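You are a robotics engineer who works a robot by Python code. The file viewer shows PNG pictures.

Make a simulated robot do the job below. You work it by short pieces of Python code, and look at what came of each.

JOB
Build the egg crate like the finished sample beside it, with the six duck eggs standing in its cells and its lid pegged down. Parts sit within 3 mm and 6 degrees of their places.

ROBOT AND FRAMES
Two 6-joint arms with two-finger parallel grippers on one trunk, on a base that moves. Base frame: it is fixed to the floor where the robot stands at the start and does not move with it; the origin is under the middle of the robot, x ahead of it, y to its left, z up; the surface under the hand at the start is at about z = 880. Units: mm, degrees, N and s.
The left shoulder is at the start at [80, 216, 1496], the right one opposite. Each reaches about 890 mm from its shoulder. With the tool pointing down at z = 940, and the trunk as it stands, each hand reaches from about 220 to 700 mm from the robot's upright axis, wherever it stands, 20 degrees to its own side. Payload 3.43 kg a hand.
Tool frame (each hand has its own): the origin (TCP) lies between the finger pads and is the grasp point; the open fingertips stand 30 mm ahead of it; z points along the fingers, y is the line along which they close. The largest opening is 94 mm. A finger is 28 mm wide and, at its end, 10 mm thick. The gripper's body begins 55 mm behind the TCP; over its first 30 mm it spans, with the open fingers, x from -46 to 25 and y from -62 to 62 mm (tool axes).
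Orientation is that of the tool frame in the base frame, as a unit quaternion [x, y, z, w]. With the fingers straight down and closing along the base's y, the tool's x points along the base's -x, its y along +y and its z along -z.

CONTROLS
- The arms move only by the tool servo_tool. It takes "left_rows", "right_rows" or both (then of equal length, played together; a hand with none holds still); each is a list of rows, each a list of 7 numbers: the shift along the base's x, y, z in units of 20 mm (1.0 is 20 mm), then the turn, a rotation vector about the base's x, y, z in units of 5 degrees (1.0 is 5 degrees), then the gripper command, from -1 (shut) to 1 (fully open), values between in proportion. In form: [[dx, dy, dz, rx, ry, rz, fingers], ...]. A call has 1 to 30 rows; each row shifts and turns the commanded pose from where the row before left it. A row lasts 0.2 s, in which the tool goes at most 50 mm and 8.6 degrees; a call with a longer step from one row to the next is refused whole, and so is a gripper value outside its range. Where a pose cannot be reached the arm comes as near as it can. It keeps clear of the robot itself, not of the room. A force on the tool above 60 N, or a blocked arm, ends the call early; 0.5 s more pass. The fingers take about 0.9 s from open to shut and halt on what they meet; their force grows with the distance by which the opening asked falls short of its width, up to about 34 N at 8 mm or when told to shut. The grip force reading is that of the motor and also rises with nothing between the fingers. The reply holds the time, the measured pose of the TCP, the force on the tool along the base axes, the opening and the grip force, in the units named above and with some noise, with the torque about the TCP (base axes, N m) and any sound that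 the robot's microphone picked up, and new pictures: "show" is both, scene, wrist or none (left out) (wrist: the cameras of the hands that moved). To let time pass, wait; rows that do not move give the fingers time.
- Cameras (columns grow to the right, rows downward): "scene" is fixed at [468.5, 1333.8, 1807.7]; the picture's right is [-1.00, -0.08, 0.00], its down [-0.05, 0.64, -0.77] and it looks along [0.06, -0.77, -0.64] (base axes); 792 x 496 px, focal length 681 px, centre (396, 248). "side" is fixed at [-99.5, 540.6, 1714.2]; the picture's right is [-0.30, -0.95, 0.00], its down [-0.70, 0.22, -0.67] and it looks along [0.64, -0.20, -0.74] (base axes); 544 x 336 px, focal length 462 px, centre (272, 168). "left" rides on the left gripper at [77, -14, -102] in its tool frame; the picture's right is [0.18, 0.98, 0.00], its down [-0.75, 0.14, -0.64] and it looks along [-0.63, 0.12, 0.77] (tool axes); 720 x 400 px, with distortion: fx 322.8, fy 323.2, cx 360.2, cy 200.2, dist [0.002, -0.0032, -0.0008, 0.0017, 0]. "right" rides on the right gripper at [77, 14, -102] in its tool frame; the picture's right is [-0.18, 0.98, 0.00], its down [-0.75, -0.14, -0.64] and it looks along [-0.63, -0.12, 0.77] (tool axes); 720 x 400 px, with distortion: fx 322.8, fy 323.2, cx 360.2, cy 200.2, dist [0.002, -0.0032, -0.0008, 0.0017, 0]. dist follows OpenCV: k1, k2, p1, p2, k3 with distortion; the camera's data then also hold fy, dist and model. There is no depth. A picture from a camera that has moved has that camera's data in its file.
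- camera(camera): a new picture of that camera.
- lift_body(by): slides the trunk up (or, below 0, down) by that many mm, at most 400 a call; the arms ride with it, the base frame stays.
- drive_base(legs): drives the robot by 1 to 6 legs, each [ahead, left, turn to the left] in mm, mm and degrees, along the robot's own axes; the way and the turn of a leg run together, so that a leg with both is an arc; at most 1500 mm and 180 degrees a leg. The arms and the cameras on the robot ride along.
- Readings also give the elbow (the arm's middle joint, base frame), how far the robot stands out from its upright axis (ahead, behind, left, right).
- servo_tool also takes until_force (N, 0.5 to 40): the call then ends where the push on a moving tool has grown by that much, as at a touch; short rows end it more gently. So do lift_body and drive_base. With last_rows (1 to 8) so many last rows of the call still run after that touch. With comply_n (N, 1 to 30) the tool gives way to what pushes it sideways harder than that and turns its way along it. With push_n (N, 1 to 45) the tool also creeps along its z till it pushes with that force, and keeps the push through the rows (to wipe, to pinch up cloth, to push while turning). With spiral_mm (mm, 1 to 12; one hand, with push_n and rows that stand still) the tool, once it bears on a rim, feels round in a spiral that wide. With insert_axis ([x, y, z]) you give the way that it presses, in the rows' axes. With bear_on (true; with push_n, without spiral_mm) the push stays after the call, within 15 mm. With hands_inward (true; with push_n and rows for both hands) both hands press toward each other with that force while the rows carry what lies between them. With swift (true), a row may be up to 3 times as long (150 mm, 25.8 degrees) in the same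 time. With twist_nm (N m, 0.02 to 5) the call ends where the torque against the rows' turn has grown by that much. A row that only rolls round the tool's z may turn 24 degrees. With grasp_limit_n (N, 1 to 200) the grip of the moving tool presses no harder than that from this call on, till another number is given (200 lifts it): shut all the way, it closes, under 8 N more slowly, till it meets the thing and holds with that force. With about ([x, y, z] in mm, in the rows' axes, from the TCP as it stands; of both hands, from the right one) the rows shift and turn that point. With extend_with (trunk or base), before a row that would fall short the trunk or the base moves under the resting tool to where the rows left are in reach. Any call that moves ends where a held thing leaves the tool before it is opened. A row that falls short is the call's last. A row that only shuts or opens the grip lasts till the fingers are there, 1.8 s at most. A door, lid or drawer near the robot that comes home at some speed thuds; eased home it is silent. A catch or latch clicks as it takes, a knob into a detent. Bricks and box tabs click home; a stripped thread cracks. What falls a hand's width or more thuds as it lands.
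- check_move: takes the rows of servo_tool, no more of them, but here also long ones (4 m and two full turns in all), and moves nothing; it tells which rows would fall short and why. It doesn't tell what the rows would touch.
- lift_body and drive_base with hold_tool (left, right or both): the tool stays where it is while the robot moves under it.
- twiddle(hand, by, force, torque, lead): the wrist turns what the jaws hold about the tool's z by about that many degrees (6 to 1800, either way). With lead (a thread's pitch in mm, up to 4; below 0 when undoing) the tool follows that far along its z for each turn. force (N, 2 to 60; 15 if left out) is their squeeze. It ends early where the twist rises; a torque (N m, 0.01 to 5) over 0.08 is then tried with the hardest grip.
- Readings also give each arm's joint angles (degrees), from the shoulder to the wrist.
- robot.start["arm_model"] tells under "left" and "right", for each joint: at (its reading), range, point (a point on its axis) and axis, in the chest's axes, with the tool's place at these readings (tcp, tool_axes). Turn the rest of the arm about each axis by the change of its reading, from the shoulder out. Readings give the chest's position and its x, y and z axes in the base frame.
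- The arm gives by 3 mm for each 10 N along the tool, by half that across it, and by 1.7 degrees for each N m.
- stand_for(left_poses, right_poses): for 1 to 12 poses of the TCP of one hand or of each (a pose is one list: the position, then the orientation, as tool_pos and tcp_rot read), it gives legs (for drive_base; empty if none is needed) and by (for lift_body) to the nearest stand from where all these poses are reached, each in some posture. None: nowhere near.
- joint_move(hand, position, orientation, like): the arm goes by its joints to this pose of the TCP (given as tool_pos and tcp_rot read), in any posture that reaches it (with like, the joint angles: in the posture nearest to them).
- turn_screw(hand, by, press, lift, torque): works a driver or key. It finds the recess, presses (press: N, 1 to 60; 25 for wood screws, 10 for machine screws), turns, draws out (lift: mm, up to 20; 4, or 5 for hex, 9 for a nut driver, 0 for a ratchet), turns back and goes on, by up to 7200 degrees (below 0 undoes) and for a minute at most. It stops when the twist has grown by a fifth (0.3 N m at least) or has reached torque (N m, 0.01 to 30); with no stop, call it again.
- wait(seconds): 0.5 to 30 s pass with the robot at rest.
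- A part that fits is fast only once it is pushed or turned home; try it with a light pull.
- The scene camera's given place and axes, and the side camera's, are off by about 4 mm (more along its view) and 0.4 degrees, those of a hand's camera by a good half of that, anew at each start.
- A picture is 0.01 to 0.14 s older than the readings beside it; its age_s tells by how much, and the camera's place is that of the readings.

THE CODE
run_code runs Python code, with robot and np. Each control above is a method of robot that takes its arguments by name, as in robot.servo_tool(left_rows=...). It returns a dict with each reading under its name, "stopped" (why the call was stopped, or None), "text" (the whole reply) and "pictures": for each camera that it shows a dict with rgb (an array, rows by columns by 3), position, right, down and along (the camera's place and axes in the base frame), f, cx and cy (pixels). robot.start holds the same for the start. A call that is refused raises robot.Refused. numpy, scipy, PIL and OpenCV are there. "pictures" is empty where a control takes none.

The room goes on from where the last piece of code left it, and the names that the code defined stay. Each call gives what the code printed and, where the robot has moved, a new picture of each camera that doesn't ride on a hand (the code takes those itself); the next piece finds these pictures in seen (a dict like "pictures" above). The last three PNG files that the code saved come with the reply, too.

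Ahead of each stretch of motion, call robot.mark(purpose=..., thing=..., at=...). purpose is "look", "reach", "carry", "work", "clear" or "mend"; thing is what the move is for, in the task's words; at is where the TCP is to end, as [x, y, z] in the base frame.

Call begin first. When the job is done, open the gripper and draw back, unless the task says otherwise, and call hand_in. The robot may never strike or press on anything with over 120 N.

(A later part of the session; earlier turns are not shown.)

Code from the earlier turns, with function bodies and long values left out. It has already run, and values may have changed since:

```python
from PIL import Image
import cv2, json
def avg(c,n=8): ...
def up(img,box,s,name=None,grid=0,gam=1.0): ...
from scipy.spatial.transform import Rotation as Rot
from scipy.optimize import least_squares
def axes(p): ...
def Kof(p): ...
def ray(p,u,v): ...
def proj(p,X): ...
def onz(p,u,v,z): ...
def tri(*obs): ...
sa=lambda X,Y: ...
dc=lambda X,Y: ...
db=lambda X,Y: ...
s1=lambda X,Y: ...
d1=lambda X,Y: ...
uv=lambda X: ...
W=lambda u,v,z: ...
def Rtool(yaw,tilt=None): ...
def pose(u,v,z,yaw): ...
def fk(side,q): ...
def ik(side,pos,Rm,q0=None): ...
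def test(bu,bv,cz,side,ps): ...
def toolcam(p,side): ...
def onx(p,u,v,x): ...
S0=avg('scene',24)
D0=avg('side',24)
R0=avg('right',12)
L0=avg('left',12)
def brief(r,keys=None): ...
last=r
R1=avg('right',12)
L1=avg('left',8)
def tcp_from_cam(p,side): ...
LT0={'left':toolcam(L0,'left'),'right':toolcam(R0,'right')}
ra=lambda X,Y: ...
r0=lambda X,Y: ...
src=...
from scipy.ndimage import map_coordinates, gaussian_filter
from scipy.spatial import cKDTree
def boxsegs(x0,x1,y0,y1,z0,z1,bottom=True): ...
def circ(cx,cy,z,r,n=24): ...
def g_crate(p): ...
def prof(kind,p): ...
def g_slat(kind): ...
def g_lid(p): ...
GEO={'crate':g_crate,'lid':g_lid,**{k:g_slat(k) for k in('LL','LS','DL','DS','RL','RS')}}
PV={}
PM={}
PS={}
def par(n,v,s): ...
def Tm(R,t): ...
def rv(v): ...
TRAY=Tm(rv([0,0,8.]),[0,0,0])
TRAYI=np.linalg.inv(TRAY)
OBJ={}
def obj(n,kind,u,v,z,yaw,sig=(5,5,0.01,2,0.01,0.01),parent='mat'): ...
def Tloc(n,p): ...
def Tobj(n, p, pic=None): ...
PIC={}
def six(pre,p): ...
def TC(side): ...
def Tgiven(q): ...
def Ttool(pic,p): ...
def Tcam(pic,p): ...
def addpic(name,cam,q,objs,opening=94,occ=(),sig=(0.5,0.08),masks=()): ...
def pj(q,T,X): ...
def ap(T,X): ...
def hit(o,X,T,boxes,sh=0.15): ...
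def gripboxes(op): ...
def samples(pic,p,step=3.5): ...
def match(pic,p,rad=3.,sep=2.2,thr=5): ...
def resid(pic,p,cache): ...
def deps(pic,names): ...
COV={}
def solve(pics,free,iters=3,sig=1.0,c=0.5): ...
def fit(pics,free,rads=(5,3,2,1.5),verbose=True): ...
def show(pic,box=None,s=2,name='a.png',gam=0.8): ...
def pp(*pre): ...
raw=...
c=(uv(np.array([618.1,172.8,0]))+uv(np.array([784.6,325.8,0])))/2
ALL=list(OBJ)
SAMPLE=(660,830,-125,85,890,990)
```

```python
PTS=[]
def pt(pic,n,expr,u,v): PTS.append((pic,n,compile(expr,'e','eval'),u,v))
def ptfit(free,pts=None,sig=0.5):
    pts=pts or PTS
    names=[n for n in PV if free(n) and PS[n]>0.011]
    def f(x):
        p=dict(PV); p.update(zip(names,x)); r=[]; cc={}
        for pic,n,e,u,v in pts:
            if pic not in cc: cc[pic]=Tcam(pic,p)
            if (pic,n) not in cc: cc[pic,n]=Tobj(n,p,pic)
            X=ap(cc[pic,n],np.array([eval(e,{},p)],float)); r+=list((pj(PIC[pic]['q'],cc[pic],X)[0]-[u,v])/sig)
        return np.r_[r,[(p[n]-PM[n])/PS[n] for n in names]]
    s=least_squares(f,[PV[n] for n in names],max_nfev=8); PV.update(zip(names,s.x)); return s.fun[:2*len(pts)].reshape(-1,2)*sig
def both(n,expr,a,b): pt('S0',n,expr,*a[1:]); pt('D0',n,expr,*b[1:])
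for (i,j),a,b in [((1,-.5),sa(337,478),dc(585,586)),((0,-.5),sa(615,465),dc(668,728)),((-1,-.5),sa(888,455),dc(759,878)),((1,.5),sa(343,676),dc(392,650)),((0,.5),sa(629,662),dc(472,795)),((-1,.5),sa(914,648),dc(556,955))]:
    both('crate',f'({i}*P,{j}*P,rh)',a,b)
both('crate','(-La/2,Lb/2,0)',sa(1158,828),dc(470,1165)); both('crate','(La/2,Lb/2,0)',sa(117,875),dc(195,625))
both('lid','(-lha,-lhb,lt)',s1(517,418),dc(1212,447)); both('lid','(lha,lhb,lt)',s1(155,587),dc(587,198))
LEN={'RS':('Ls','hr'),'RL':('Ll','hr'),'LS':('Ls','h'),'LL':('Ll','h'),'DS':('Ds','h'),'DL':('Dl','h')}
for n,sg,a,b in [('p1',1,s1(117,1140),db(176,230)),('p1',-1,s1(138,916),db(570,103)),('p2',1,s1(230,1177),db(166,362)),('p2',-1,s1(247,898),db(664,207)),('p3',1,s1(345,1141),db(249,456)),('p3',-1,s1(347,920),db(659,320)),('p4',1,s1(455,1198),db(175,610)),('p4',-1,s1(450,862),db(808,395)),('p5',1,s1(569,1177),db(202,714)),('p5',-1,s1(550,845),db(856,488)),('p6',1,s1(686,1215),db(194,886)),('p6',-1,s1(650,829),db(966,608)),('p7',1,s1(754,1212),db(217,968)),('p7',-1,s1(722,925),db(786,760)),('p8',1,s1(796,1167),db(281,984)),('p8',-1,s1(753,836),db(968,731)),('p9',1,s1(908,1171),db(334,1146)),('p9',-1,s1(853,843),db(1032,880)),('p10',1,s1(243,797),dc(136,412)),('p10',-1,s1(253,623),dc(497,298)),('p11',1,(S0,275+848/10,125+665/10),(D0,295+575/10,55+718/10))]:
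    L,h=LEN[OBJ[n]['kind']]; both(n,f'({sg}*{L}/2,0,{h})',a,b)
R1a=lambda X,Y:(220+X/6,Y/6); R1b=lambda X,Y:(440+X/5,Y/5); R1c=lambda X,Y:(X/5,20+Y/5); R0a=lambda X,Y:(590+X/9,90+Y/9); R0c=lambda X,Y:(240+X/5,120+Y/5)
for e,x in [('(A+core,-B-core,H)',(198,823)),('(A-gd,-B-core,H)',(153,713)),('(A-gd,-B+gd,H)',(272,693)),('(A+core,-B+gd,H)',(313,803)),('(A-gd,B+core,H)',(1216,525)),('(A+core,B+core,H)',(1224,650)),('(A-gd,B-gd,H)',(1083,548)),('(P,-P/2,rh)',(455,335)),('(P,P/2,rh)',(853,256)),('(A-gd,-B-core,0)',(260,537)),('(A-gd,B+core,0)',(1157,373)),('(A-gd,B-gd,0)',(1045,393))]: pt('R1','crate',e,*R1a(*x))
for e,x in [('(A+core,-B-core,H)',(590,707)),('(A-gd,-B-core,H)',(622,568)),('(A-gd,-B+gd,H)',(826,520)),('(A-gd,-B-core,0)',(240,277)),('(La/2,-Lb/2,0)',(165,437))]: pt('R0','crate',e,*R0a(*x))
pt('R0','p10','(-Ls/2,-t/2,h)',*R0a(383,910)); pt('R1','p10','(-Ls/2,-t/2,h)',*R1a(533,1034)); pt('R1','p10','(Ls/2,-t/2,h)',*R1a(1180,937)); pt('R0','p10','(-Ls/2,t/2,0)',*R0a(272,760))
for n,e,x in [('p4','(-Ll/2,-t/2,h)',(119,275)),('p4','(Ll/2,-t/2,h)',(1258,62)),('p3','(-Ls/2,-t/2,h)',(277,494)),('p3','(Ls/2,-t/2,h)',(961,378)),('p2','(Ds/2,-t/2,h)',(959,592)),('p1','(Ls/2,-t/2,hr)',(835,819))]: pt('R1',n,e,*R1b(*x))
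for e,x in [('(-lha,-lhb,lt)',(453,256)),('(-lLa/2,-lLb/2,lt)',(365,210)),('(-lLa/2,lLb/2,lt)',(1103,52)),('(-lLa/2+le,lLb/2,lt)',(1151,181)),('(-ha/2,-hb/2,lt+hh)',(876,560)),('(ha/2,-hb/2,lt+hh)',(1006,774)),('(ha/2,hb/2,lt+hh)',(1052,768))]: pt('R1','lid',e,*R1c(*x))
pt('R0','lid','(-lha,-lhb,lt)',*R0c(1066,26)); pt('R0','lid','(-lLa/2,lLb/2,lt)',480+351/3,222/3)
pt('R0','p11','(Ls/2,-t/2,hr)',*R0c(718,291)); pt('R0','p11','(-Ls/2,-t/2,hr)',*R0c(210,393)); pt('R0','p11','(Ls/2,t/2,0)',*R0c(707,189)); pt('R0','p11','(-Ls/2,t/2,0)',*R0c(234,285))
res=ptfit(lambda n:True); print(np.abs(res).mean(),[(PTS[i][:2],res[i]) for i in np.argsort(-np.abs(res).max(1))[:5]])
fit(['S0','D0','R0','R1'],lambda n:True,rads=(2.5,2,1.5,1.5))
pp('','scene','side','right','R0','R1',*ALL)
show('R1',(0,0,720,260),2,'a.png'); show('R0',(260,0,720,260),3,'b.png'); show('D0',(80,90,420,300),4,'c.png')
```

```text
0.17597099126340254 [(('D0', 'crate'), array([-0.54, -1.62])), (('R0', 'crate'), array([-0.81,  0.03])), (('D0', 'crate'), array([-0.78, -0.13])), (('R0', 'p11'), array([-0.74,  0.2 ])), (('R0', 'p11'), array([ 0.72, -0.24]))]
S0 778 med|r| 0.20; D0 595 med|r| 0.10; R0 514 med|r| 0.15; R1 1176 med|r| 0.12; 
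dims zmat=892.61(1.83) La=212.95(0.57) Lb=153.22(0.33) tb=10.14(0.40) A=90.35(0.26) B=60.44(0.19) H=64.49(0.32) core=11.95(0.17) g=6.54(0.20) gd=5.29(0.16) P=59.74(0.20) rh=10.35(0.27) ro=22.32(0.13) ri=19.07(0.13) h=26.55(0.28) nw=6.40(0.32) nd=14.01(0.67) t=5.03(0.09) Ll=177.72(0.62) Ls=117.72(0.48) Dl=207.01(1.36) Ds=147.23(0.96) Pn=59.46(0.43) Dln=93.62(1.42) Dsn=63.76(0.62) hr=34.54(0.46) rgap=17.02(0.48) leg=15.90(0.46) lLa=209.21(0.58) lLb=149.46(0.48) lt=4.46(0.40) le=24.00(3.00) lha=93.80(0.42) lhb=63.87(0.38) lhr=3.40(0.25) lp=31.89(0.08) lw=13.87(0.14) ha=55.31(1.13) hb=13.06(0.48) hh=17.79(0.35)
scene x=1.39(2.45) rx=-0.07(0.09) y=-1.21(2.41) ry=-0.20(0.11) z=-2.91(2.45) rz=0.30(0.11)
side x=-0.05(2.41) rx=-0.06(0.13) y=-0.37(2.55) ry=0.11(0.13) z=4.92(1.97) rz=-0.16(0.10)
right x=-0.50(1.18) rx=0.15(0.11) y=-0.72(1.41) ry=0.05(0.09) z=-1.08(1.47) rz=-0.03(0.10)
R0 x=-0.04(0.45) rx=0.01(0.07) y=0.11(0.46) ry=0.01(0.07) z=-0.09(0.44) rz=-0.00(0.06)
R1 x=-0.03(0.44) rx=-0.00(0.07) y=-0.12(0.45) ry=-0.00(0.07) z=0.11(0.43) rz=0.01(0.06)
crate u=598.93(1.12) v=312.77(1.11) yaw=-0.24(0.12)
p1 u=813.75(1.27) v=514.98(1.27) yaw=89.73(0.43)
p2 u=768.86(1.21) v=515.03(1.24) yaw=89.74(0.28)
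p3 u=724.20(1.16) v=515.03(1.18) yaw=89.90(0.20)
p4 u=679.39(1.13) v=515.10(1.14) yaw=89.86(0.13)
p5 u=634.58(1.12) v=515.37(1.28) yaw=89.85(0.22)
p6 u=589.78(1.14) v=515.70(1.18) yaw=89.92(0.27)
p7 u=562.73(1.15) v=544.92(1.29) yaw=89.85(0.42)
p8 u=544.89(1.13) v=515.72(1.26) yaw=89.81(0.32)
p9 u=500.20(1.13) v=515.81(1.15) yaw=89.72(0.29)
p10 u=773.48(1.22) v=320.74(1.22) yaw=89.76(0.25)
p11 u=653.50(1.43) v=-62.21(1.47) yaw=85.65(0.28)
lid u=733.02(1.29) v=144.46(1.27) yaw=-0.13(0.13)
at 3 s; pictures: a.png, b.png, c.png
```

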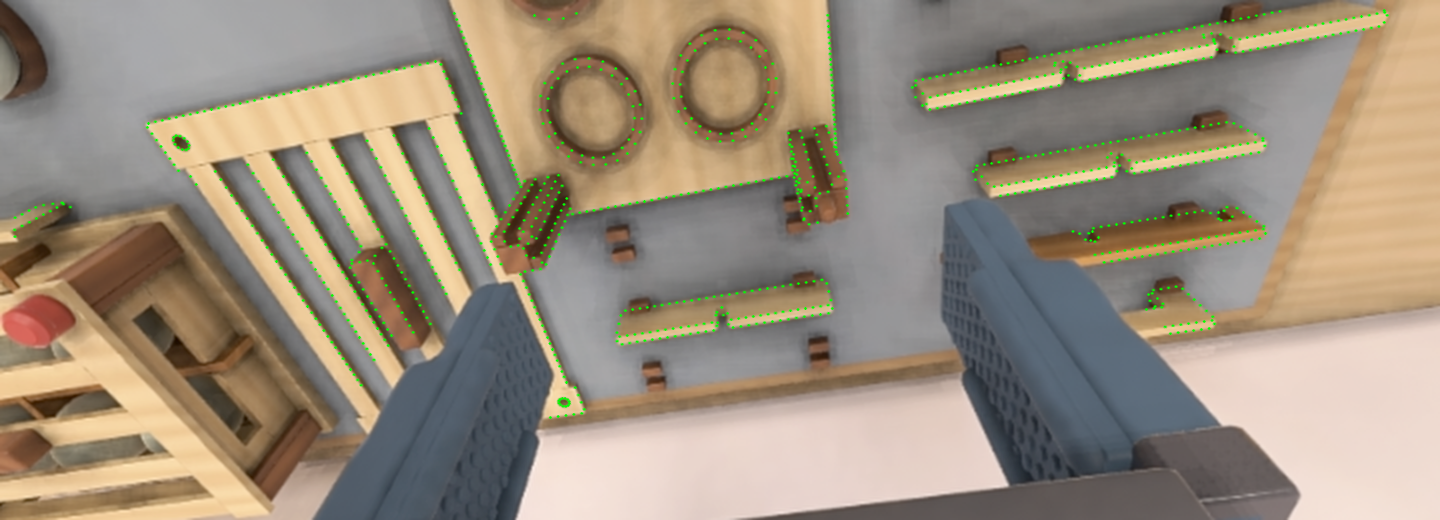

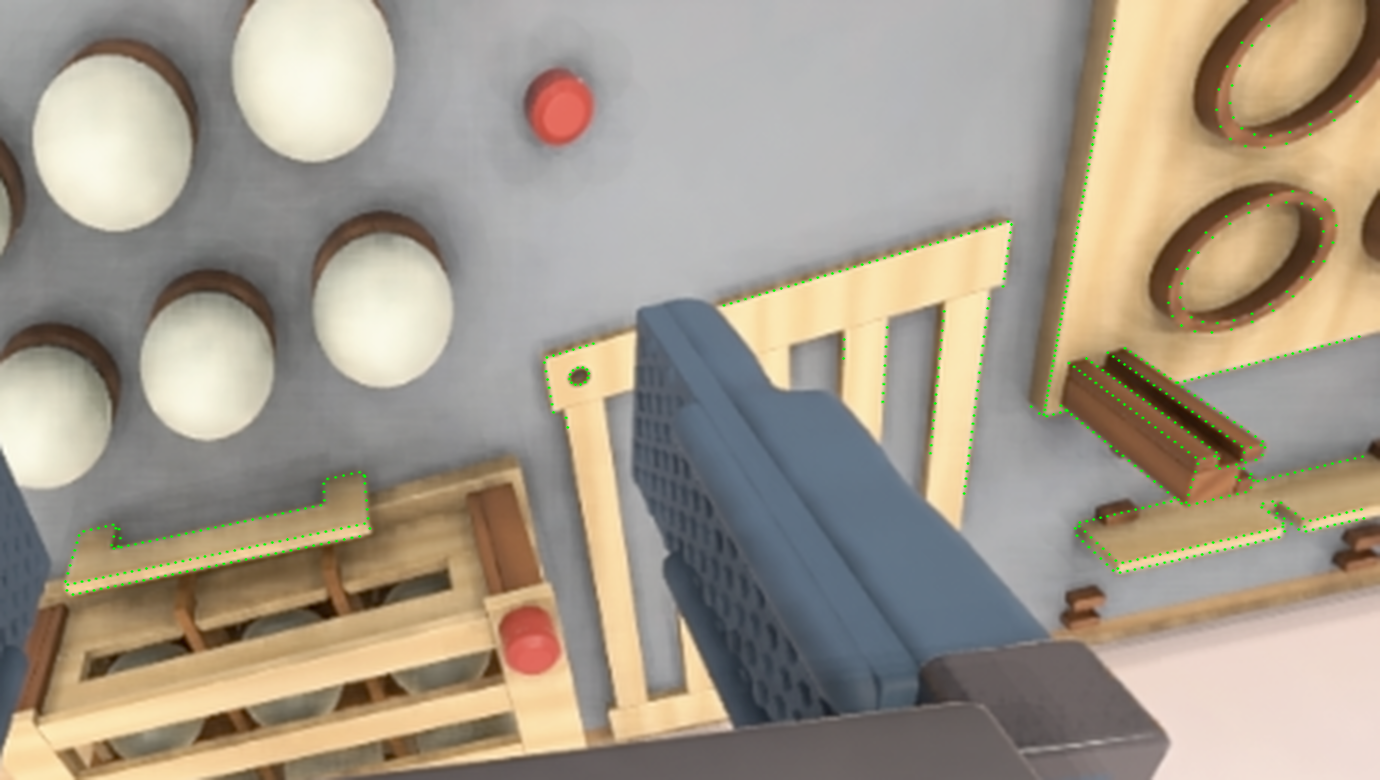

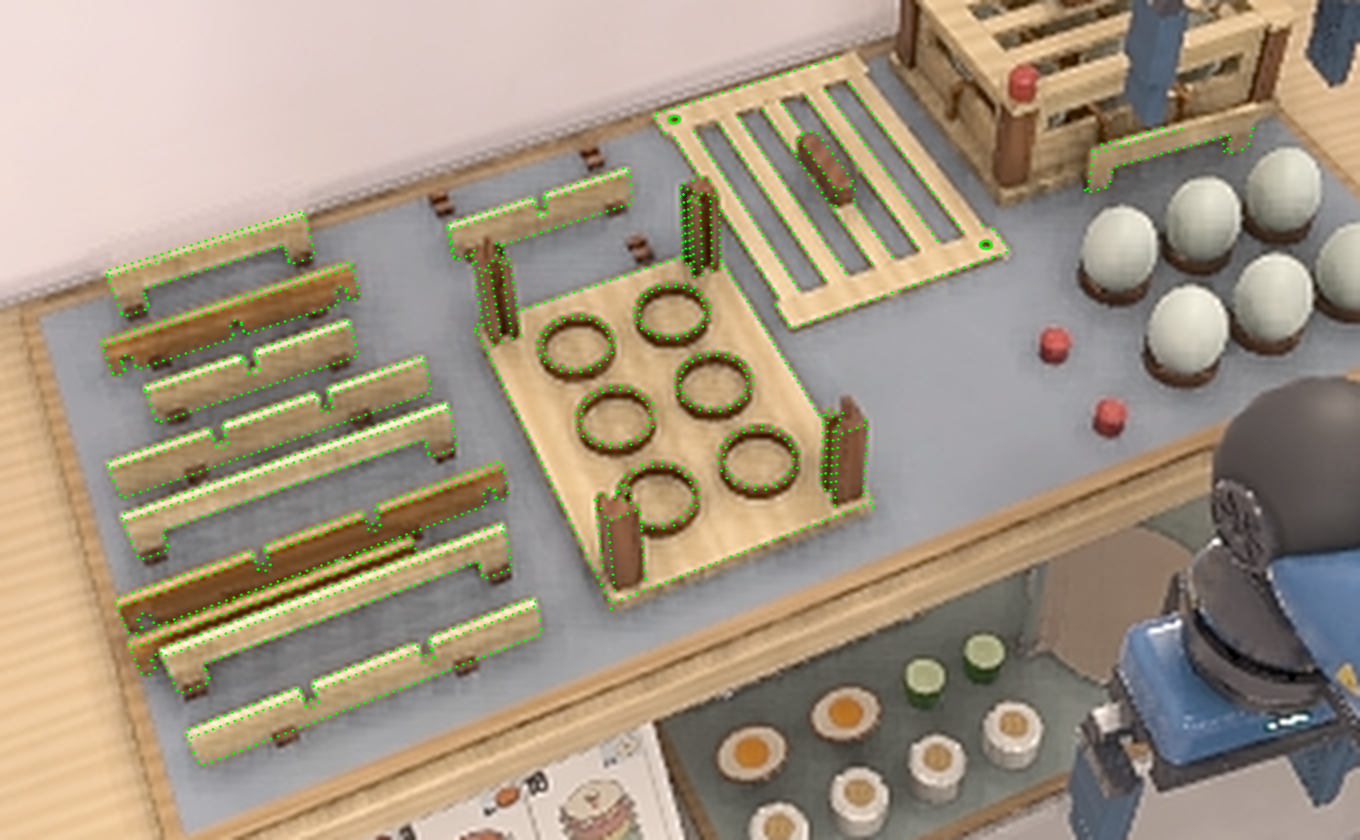

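```python
src2=r'''
def Rt(yaw): return Rtool(yaw).as_matrix()     # tray frame
CMD={}; GR={'left':94.,'right':94.}; CUR={}
def snap(side,n=6):
    q=avg(side,n); CUR[side]=Tgiven(q)@np.linalg.inv(TC(side)); return q
def gval(mm): return float(np.clip(mm/47.-1,-1,1))
def curve(pts,rad=25):
    pts=[np.array(p,float) for p in pts]; out=[pts[0]]
    for i in range(1,len(pts)-1):
        a,b,c=pts[i-1],pts[i],pts[i+1]; r=rad[i-1] if np.ndim(rad) else rad
        r1=min(r,np.linalg.norm(b-a)*(0.5 if i>1 else 1));r2=min(r,np.linalg.norm(c-b)*(0.5 if i<len(pts)-2 else 1))
        p0=b+(a-b)/np.linalg.norm(a-b)*r1; p2=b+(c-b)/np.linalg.norm(c-b)*r2
        for t in np.linspace(0,1,12): out.append((1-t)**2*p0+2*t*(1-t)*b+t*t*p2)
    out.append(pts[-1]); out=np.array(out); s=np.r_[0,np.cumsum(np.linalg.norm(np.diff(out,axis=0),axis=1)+1e-9)]
    return out,s
def plan(side,T1,via=(),grip=None,rot=(0,1),gw=(0,1),vmax=42,v0=12,v1=8,acc=12,rad=25,n=None,T0=None):
    """rows from T0 to T1 (tray frame); rot, gw: shares of the way over which the hand turns and the fingers move"""
    T0=CMD[side] if T0 is None else T0
    C,s=curve([T0[:3,3],*via,T1[:3,3]],rad); L=s[-1]
    dR=Rot.from_matrix(T1[:3,:3]@T0[:3,:3].T).as_rotvec(degrees=True); ang=np.linalg.norm(dR)
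    g=np.linspace(0,1,401); fr=lambda w,x:np.clip((x-w[0])/(w[1]-w[0]),0,1)
    v=np.minimum(vmax,np.minimum(np.sqrt(v0**2*.3+2*acc*g*L),np.sqrt(v1**2*.3+2*acc*(1-g)*L)))
    dt=np.maximum(np.diff(g)*L/((v[1:]+v[:-1])/2),np.diff(fr(rot,g))*ang/8.0); t=np.r_[0,np.cumsum(dt+1e-9)]
    N=n or max(1,int(np.ceil(t[-1]))); gs=np.interp(np.linspace(0,t[-1],N+1),t,g)
    X=np.stack([np.interp(gs*L,s,C[:,i]) for i in range(3)],1); a=fr(rot,gs)
    g0=GR[side]; g1=g0 if grip is None else grip; rows=[]
    for i in range(N):
        rows.append([*map(float,TRAY[:3,:3]@(X[i+1]-X[i])/20),*map(float,TRAY[:3,:3]@dR*(a[i+1]-a[i])/5),gval(g0+(g1-g0)*fr(gw,gs[i+1]))])
    return rows
def still(mm,n=1): return [[0,0,0,0,0,0,gval(mm)] for i in range(n)]
def adv(side,rows):
    T=CMD[side].copy()
    for w in rows:
        T[:3,3]+=TRAYI[:3,:3]@np.array(w[:3])*20; T[:3,:3]=rv(TRAYI[:3,:3]@np.array(w[3:6])*5)@T[:3,:3]
    CMD[side]=T; GR[side]=(rows[-1][6]+1)*47
def desc(T): 
    R=T[:3,:3]@Rt(0).T; yaw=np.degrees(np.arctan2(R[1,0],R[0,0])); return np.r_[T[:3,3],yaw,Rot.from_matrix(R@rv([0,0,-yaw])).as_rotvec(degrees=True)[:2]]
def Tread(r,s): return TRAYI@Tm(Rot.from_quat(r[s+'_tcp_rot']).as_matrix(),r[s+'_tool_pos'])
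LOG=[]
def go(left=None,right=None,check=True,**kw):
    global last
    a={k+'_rows':v for k,v in(('left',left),('right',right)) if v}
    if check:
        c=robot.check_move(**a)['text']
        if 'all rows' not in c.lower() and 'every row' not in c.lower(): print('check:',c)
    r=robot.servo_tool(**a,**kw); last=r
    print('t',r['t'],'stopped:',r['stopped'],[l for l in r['text'].split('\n') if not l.startswith(('t:','left_','right_','trunk','robot x','stands','chest'))])
    for s,rows in(('left',left),('right',right)):
        if rows:
            adv(s,rows); snap(s,1); LOG.append((s,desc(CMD[s]),desc(CUR[s]),desc(Tread(r,s)),r['stopped']))
            print(s,'cmd',desc(CMD[s]),'cam',desc(CUR[s]),'read',desc(Tread(r,s)),'F',TRAYI[:3,:3]@np.array(r[s+'_contact_force']),'M',TRAYI[:3,:3]@np.array(r[s+'_ft_torque']),'open',r[s+'_opening'],'grip',r[s+'_grip_force'],'chest z',r['chest position'][2])
    return r
def Wp(T): return [float(x) for x in TRAY[:3,:3]@T[:3,3]]
'''
exec(src2)
for s in('left','right'): snap(s,1); CMD[s]=CUR[s].copy(); print(desc(CUR[s]))
TL=Tm(Rt(-90),[500,516,1000]); TR=Tm(Rt(45),[560,10,1050])
a=plan('left',TL,grip=22); b=plan('right',TR,via=[(640,260,1060)],grip=60,rad=60); n=max(len(a),len(b)); print(len(a),len(b))
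a=plan('left',TL,grip=22,n=n); b=plan('right',TR,via=[(640,260,1060)],grip=60,rad=60,n=n)
print(robot.check_move(left_rows=a,right_rows=b))
```

```text
[345.42 493.78 999.75   0.01  -0.02   0.04]
[ 663.11  341.16 1110.09    0.05   -0.16    0.04]
12 12
{'stopped': None, 'text': 'right hand would fall short: row 5, 6, 7, 8, 9, 12 (row 5: joint 5 at its end (1 is at the shoulder); short by 10.0 mm and 1.0 degrees; no clear posture reaches the last pose from here; it does with the base -100.0 mm ahead and 0.0 to the left; it does with the tool turned by [-9.0, -12.0, 0.0] degrees about the base axes; with extend_with the robot looks for a place from which the rows are in reach)', 'right hand would fall short': 'row 5, 6, 7, 8, 9, 12 (row 5: joint 5 at its end (1 is at the shoulder); short by 10.0 mm and 1.0 degrees; no clear posture reaches the last pose from here; it does with the base -100.0 mm ahead and 0.0 to the left; it does with the tool turned by [-9.0, -12.0, 0.0] degrees about the base axes; with extend_with the robot looks for a place from which the rows are in reach)', 'pictures': {}}
at 3 s; pictures: scene, side
```

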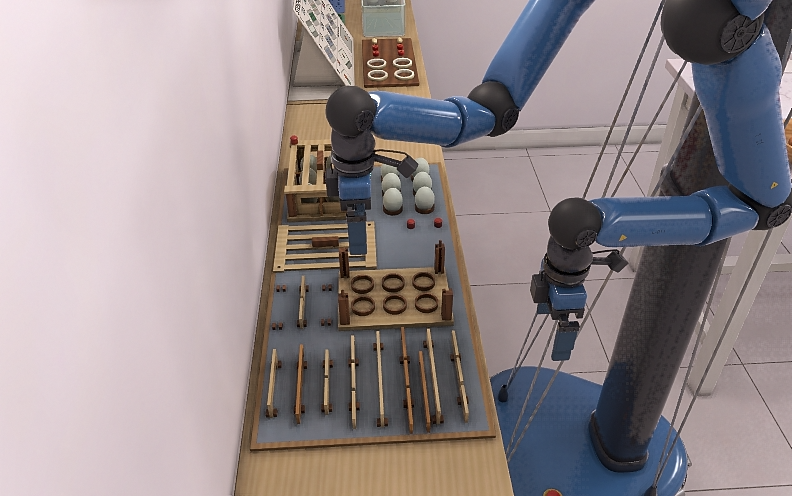

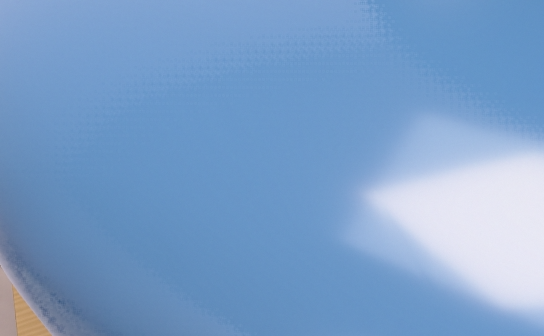

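```python
CH=TRAYI@Tm(np.array(last['chest axes']).T,last['chest position']); print(CH[:3,3])
def reach(side,u,v,z,yaw=0,dz=0):
    C=CH.copy(); C[2,3]+=dz; Ci=np.linalg.inv(C); T=Ci@Tm(Rt(yaw),[u,v,z]); return ik(side,T[:3,3],T[:3,:3])
for q2 in range(-20,60,10):
    q=[0,q2,0,115-q2,0,-115,0]; p=fk('left',q)[0]; print(q2,'d',(p[0]-80).round(),'z',(p[2]+1495).round())
for u,v in[(500,516),(505,313),(599,249),(599,377),(693,313),(814,515),(769,515),(773,321)]:
    print(u,v,np.hypot(u-CH[0,3]-80,v-CH[1,3]-216).round(),[round(reach('left',u,v,z,-45)[1],1) for z in(935,1020,1030,1040,1050)])
```

```text
[ 139.87  254.41 1494.3 ]
-20 d 214.0 z 1038.0
-10 d 277.0 z 1028.0
0 d 340.0 z 1028.0
10 d 403.0 z 1040.0
20 d 462.0 z 1063.0
30 d 517.0 z 1096.0
40 d 565.0 z 1137.0
50 d 605.0 z 1186.0
500 516 284.0 [np.float64(0.0), np.float64(0.0), np.float64(2.2), np.float64(7.6), np.float64(13.0)]
505 313 326.0 [np.float64(0.0), np.float64(0.0), np.float64(2.2), np.float64(7.7), np.float64(13.2)]
599 249 439.0 [np.float64(0.0), np.float64(0.0), np.float64(0.0), np.float64(0.0), np.float64(0.0)]
599 377 390.0 [np.float64(0.0), np.float64(0.0), np.float64(0.0), np.float64(2.3), np.float64(8.0)]
693 313 499.0 [np.float64(0.0), np.float64(0.0), np.float64(0.0), np.float64(0.0), np.float64(0.0)]
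814 515 596.0 [np.float64(7.3), np.float64(0.0), np.float64(0.0), np.float64(0.0), np.float64(0.0)]
769 515 551.0 [np.float64(0.0), np.float64(0.0), np.float64(0.0), np.float64(0.0), np.float64(0.0)]
773 321 573.0 [np.float64(0.0), np.float64(0.0), np.float64(0.0), np.float64(0.0), np.float64(0.0)]
at 3 s; pictures: none, as the robot has not moved
```

```python
TR=Tm(Rt(45),[565,10,1024])
a=plan('left',TL,grip=22,n=12); b=plan('right',TR,via=[(640,240,1040)],grip=60,rad=60,n=12)
c=robot.check_move(left_rows=a,right_rows=b); print(c['text'])
if 'fall short' not in c['text'] or 'no row' in c['text']:
    robot.mark(purpose='reach',thing='first long side board of the crate',at=Wp(TL))
    r=go(a,b,check=False); print(r['text'])
    L2=snap('left',8); R2=snap('right',8)
    Image.fromarray(np.vstack([up(L2['rgb'],(0,0,720,300),2),up(R2['rgb'],(0,0,720,300),2)])).save('c.png')
```

```text
every row is in reach
t 5.6 stopped: None ["left joints allow a turn about the tool's z of: [70.0, -270.0]", "right joints allow a turn about the tool's z of: [220.0, -120.0]"]
left cmd [ 500.  516. 1000.  -90.   -0.   -0.] cam [ 500.27  514.78 1000.37  -89.93    0.06   -0.23] read [ 500.89  516.72 1001.4   -89.81    0.08   -0.09] F [-0.61  0.69  0.5 ] M [-0.01 -0.01  0.  ] open 22.1 grip 0.0 chest z 1495.3
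right cmd [ 565.   10. 1024.   45.    0.   -0.] cam [ 563.08    8.41 1024.2    44.97    0.35    0.24] read [ 564.94    6.74 1025.8    44.98    0.29    0.22] F [-0.66 -1.12 -0.1 ] M [-0.   -0.03 -0.01] open 59.7 grip 0.1 chest z 1495.3
t: 5.6
left_tool_pos: [424.1, 581.4, 1001.4]
left_tcp_rot: [0.655, 0.756, 0.001, 0.0]
left_contact_force: [-0.7, 0.6, 0.5]
left_ft_torque: [-0.01, -0.01, 0.0]
left_opening: 22.1
left_grip_force: 0.0
left_joint angles: [9.8, -9.8, 0.0, 119.7, 0.0, -109.8, -99.8]
left_elbow: [124.8, 486.5, 1131.5]
right_tool_pos: [558.5, 85.3, 1025.8]
right_tcp_rot: [-0.446, 0.895, 0.003, -0.001]
right_contact_force: [-0.5, -1.2, -0.1]
right_ft_torque: [0.0, -0.03, -0.01]
right_opening: 59.7
right_grip_force: 0.1
right_joint angles: [4.9, 0.8, 0.0, 113.4, 0.4, -114.4, -49.7]
right_elbow: [253.8, 68.2, 1136.5]
left joints allow a turn about the tool's z of: [70.0, -270.0]
right joints allow a turn about the tool's z of: [220.0, -120.0]
trunk travel left (down, up): [-827.0, 13.0]
robot x, y, heading: [101.3, 267.4, 8.2]
stands out: [477.0, 410.0, 379.0, 365.0]
chest position: [101.3, 267.2, 1495.3]
chest axes: [[0.99, 0.1414, 0.0], [-0.1414, 0.99, 0.0001], [0.0, -0.0001, 1.0]]
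at 6 s; pictures: scene, side, c.png
```

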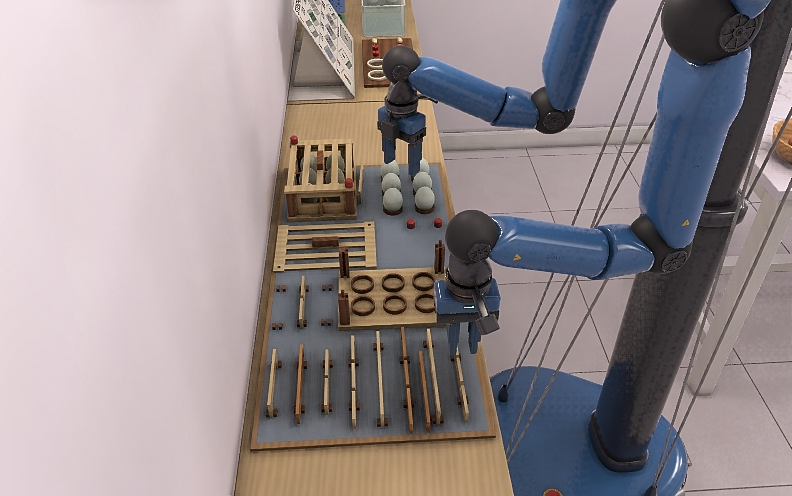

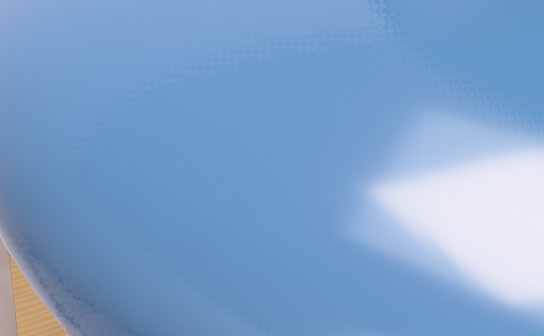

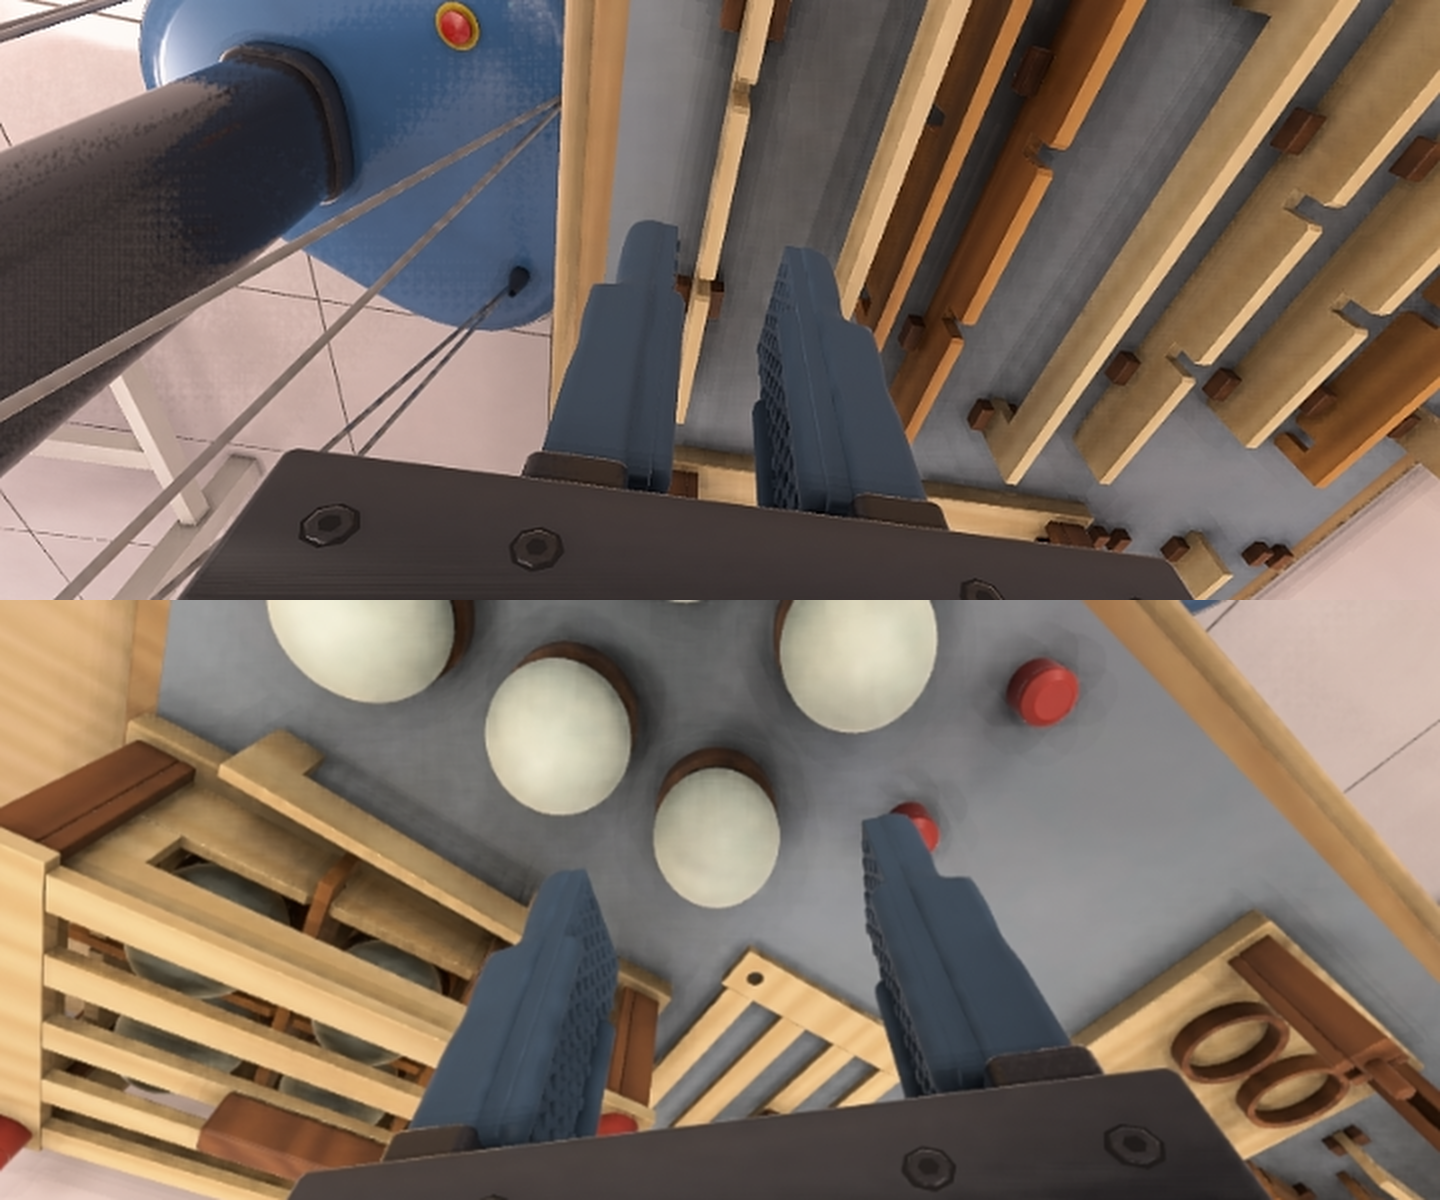

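```python
for n in ALL:
    for k in('u','v','yaw'): PM[n+'.'+k]=PV[n+'.'+k]
addpic('L2','left',L2,ALL,opening=22,occ=[SAMPLE],sig=(0.7,0.1)); addpic('R2','right',R2,ALL,opening=60,occ=[SAMPLE],sig=(0.7,0.1)); addpic('L1','left',L1,ALL,occ=[SAMPLE],sig=(0.7,0.1))
P2=[]
def pt2(pic,n,expr,X,Y,s=2): P2.append((pic,n,compile(expr,'e','eval'),X/s,Y/s))
for n,e,X,Y in [('p5','(-Ll/2,-t/2,hr)',1018,485),('p4','(-Ll/2,-t/2,h)',1109,484),('p3','(-Ls/2,-t/2,h)',1252,447),('p2','(-Ds/2,-t/2,h)',1319,487),('p9','(-Ll/2,0,h)',682,423),('p9','(Pn/2+nw/2,0,h)',746,82),('p9','(-Pn/2+nw/2,0,h)',707,279),('p4','(Pn/2-nw/2,-t/2,h)',1321,230)]: pt2('L2',n,e,X,Y)
for n,e,X,Y in [('lid','(-lha,-lhb,lt)',755,378),('p11','(-Ls/2,-t/2,hr)',219,171),('crate','(-La/2,-Lb/2,0)',1262,314)]: pt2('R2',n,e,X,Y)
print(ptfit(lambda n:n.startswith(('L2.','left.','R2.')),P2))
fit(['L1'],lambda n:n.startswith('L1.'),rads=(4,3))
PICS=['S0','D0','R0','R1','L1','L2','R2']
fit(PICS,lambda n:True,rads=(2.5,2,1.5,1.5))
pp('','scene','side','right','left',*PICS[2:],*ALL)
show('L2',(280,0,720,300),3,'a.png'); show('R2',(0,0,720,300),2,'b.png')
```

```text
[[-1.15 -0.56]
 [-0.59 -0.07]
 [ 0.49  0.09]
 [ 0.99 -0.38]
 [-2.18 -0.46]
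 [ 1.29  0.96]
 [ 0.2   0.46]
 [ 0.2  -0.44]
 [-0.69 -1.57]
 [-0.1   1.42]
 [ 1.01  1.63]]
L1 121 med|r| 0.55; 
S0 769 med|r| 0.20; D0 606 med|r| 0.11; R0 492 med|r| 0.15; R1 1139 med|r| 0.13; L1 76 med|r| 0.28; L2 1311 med|r| 0.09; R2 425 med|r| 0.14; 
dims zmat=890.41(1.40) La=213.93(0.39) Lb=153.80(0.29) tb=10.55(0.32) A=90.74(0.20) B=60.78(0.17) H=64.81(0.25) core=11.94(0.14) g=6.34(0.18) gd=5.55(0.14) P=59.88(0.16) rh=10.50(0.22) ro=22.42(0.13) ri=19.08(0.12) h=27.20(0.12) nw=6.23(0.16) nd=14.23(0.27) t=4.95(0.04) Ll=177.93(0.47) Ls=118.13(0.37) Dl=207.50(1.34) Ds=147.73(0.59) Pn=59.73(0.24) Dln=93.89(1.44) Dsn=64.10(0.30) hr=35.13(0.26) rgap=17.56(0.27) leg=15.89(0.24) lLa=209.84(0.53) lLb=149.86(0.41) lt=5.08(0.34) le=24.00(3.00) lha=94.14(0.38) lhb=64.04(0.35) lhr=3.42(0.23) lp=31.99(0.07) lw=13.92(0.14) ha=55.51(1.13) hb=13.14(0.48) hh=17.88(0.34)
scene x=0.23(2.27) rx=-0.04(0.09) y=-0.69(2.11) ry=-0.18(0.10) z=-4.87(2.11) rz=0.39(0.10)
side x=-0.23(2.13) rx=-0.05(0.12) y=-0.19(2.33) ry=0.19(0.11) z=3.31(1.76) rz=-0.12(0.09)
right x=-2.12(0.71) rx=0.16(0.08) y=-0.05(1.05) ry=-0.01(0.08) z=-0.13(1.13) rz=0.02(0.08)
left x=-1.07(0.96) rx=0.30(0.11) y=0.78(1.10) ry=0.12(0.10) z=0.44(1.11) rz=-0.06(0.11)
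R0 x=-0.54(0.41) rx=0.00(0.06) y=-0.20(0.43) ry=0.03(0.07) z=-0.34(0.40) rz=-0.01(0.06)
R1 x=-0.08(0.43) rx=0.02(0.06) y=0.17(0.43) ry=0.00(0.07) z=-0.05(0.40) rz=0.01(0.06)
L1 x=-0.05(0.66) rx=0.04(0.09) y=-0.24(0.65) ry=0.06(0.09) z=-0.03(0.65) rz=0.03(0.09)
L2 x=0.13(0.63) rx=-0.00(0.09) y=-0.18(0.65) ry=0.03(0.09) z=0.05(0.64) rz=-0.01(0.09)
R2 x=0.81(0.58) rx=0.01(0.07) y=0.74(0.59) ry=-0.03(0.08) z=0.77(0.41) rz=0.00(0.06)
crate u=599.71(0.67) v=311.15(0.59) yaw=-0.35(0.09)
p1 u=815.39(0.90) v=513.83(0.81) yaw=89.62(0.41)
p2 u=770.57(0.82) v=513.93(0.76) yaw=89.84(0.19)
p3 u=725.65(0.79) v=513.99(0.71) yaw=89.84(0.16)
p4 u=680.62(0.76) v=514.23(0.67) yaw=89.78(0.10)
p5 u=635.70(0.76) v=514.35(0.68) yaw=89.77(0.11)
p6 u=590.65(0.74) v=514.78(0.66) yaw=89.76(0.13)
p7 u=563.45(0.76) v=544.13(0.72) yaw=89.78(0.14)
p8 u=545.74(0.74) v=515.03(0.88) yaw=89.75(0.14)
p9 u=500.88(0.76) v=515.32(0.66) yaw=89.79(0.14)
p10 u=774.81(0.75) v=318.90(0.71) yaw=89.67(0.24)
p11 u=653.90(0.85) v=-65.23(0.84) yaw=85.59(0.17)
lid u=733.92(0.76) v=142.11(0.69) yaw=-0.19(0.12)
at 6 s; pictures: a.png, b.png
```

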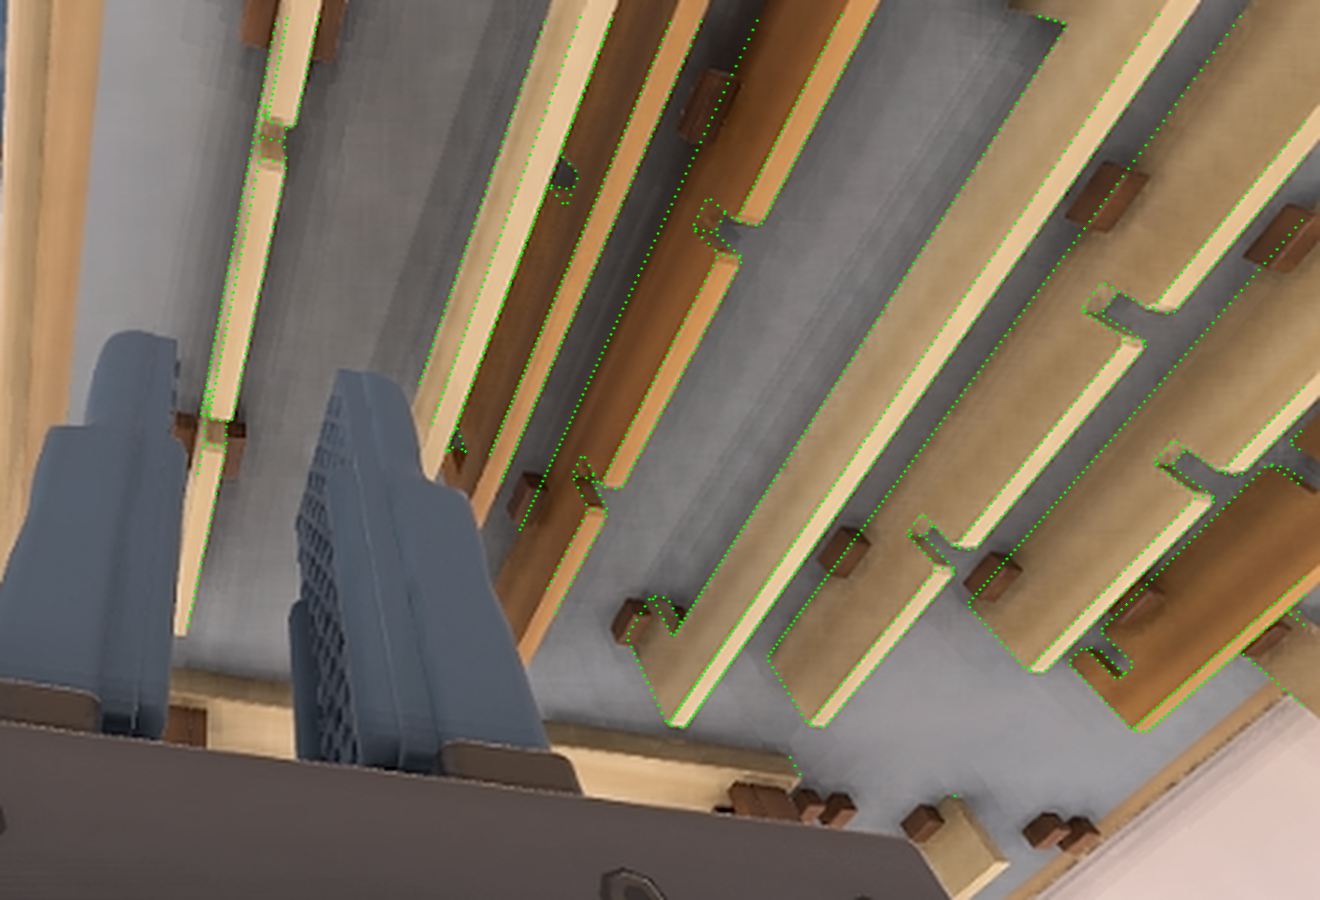

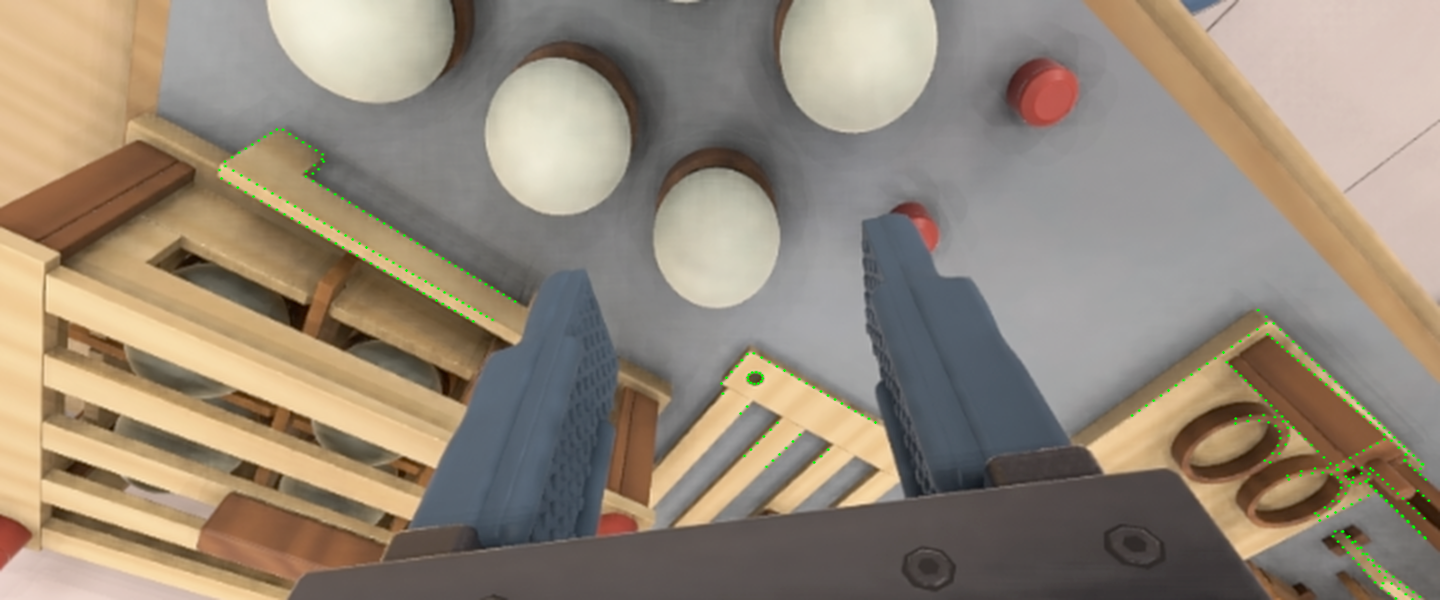

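```python
ZM=lambda:PV['zmat']
TL=Tm(Rt(-90.2),[PV['p9.u'],PV['p9.v'],ZM()+27-13+30])
robot.mark(purpose='reach',thing='first long side board of the crate',at=Wp(TL))
r=go(left=plan('left',TL,grip=16,vmax=25,v1=5))
L3=snap('left',8)
addpic('L3','left',L3,ALL,opening=16,occ=[SAMPLE],sig=(0.7,0.1))
fit(['L3'],lambda n:n.startswith('L3.'),rads=(5,3,2)); pp('L3')
PICS.append('L3'); fit(PICS,lambda n:True,rads=(2,1.5)); pp('','left','L2','L3','p9')
print(desc(Ttool('L3',PV)))
show('L3',(200,0,720,300),2.7,'a.png')
```

```text
t 7.1 stopped: None ["left joints allow a turn about the tool's z of: [70.0, -270.0]"]
left cmd [500.88 515.32 934.41 -90.2    0.     0.  ] cam [499.95 515.03 932.78 -89.83  -0.02  -0.23] read [501.36 515.04 932.8  -89.81   0.     0.  ] F [ 0.35 -0.35  0.4 ] M [-0.01 -0.01 -0.02] open 16.2 grip 0.1 chest z 1495.3
L3 1015 med|r| 0.11; 
L3 x=1.12(0.04) rx=0.05(0.05) y=-1.09(0.12) ry=0.08(0.04) z=0.77(0.11) rz=-0.11(0.03)
S0 771 med|r| 0.20; D0 606 med|r| 0.11; R0 483 med|r| 0.17; R1 1138 med|r| 0.13; L1 55 med|r| 0.53; L2 1316 med|r| 0.09; R2 428 med|r| 0.13; L3 1009 med|r| 0.09; 
dims zmat=889.90(1.38) La=213.93(0.39) Lb=153.84(0.29) tb=10.70(0.31) A=90.66(0.20) B=60.71(0.18) H=64.83(0.25) core=12.07(0.15) g=6.40(0.20) gd=5.47(0.15) P=59.89(0.16) rh=10.50(0.22) ro=22.42(0.13) ri=19.08(0.12) h=27.31(0.11) nw=6.23(0.12) nd=14.25(0.20) t=4.91(0.03) Ll=178.00(0.46) Ls=118.07(0.35) Dl=207.57(1.34) Ds=147.75(0.56) Pn=59.82(0.19) Dln=93.96(1.44) Dsn=64.12(0.29) hr=35.33(0.19) rgap=17.76(0.19) leg=15.88(0.24) lLa=209.88(0.53) lLb=149.88(0.41) lt=5.22(0.33) le=24.00(3.00) lha=94.14(0.38) lhb=64.04(0.34) lhr=3.43(0.23) lp=32.00(0.07) lw=13.93(0.14) ha=55.53(1.13) hb=13.12(0.48) hh=17.85(0.35)
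left x=-0.62(0.88) rx=0.34(0.10) y=1.20(1.06) ry=0.04(0.10) z=0.45(1.07) rz=-0.06(0.10)
L2 x=-0.35(0.47) rx=-0.01(0.08) y=0.30(0.49) ry=0.01(0.07) z=-0.23(0.49) rz=0.05(0.07)
L3 x=0.59(0.47) rx=0.02(0.08) y=-0.57(0.49) ry=0.04(0.07) z=0.37(0.48) rz=-0.05(0.07)
p9 u=500.67(0.73) v=515.56(0.61) yaw=89.79(0.12)
[500.54 514.46 933.16 -89.88   0.    -0.2 ]
at 7 s; pictures: scene, side, a.png
```

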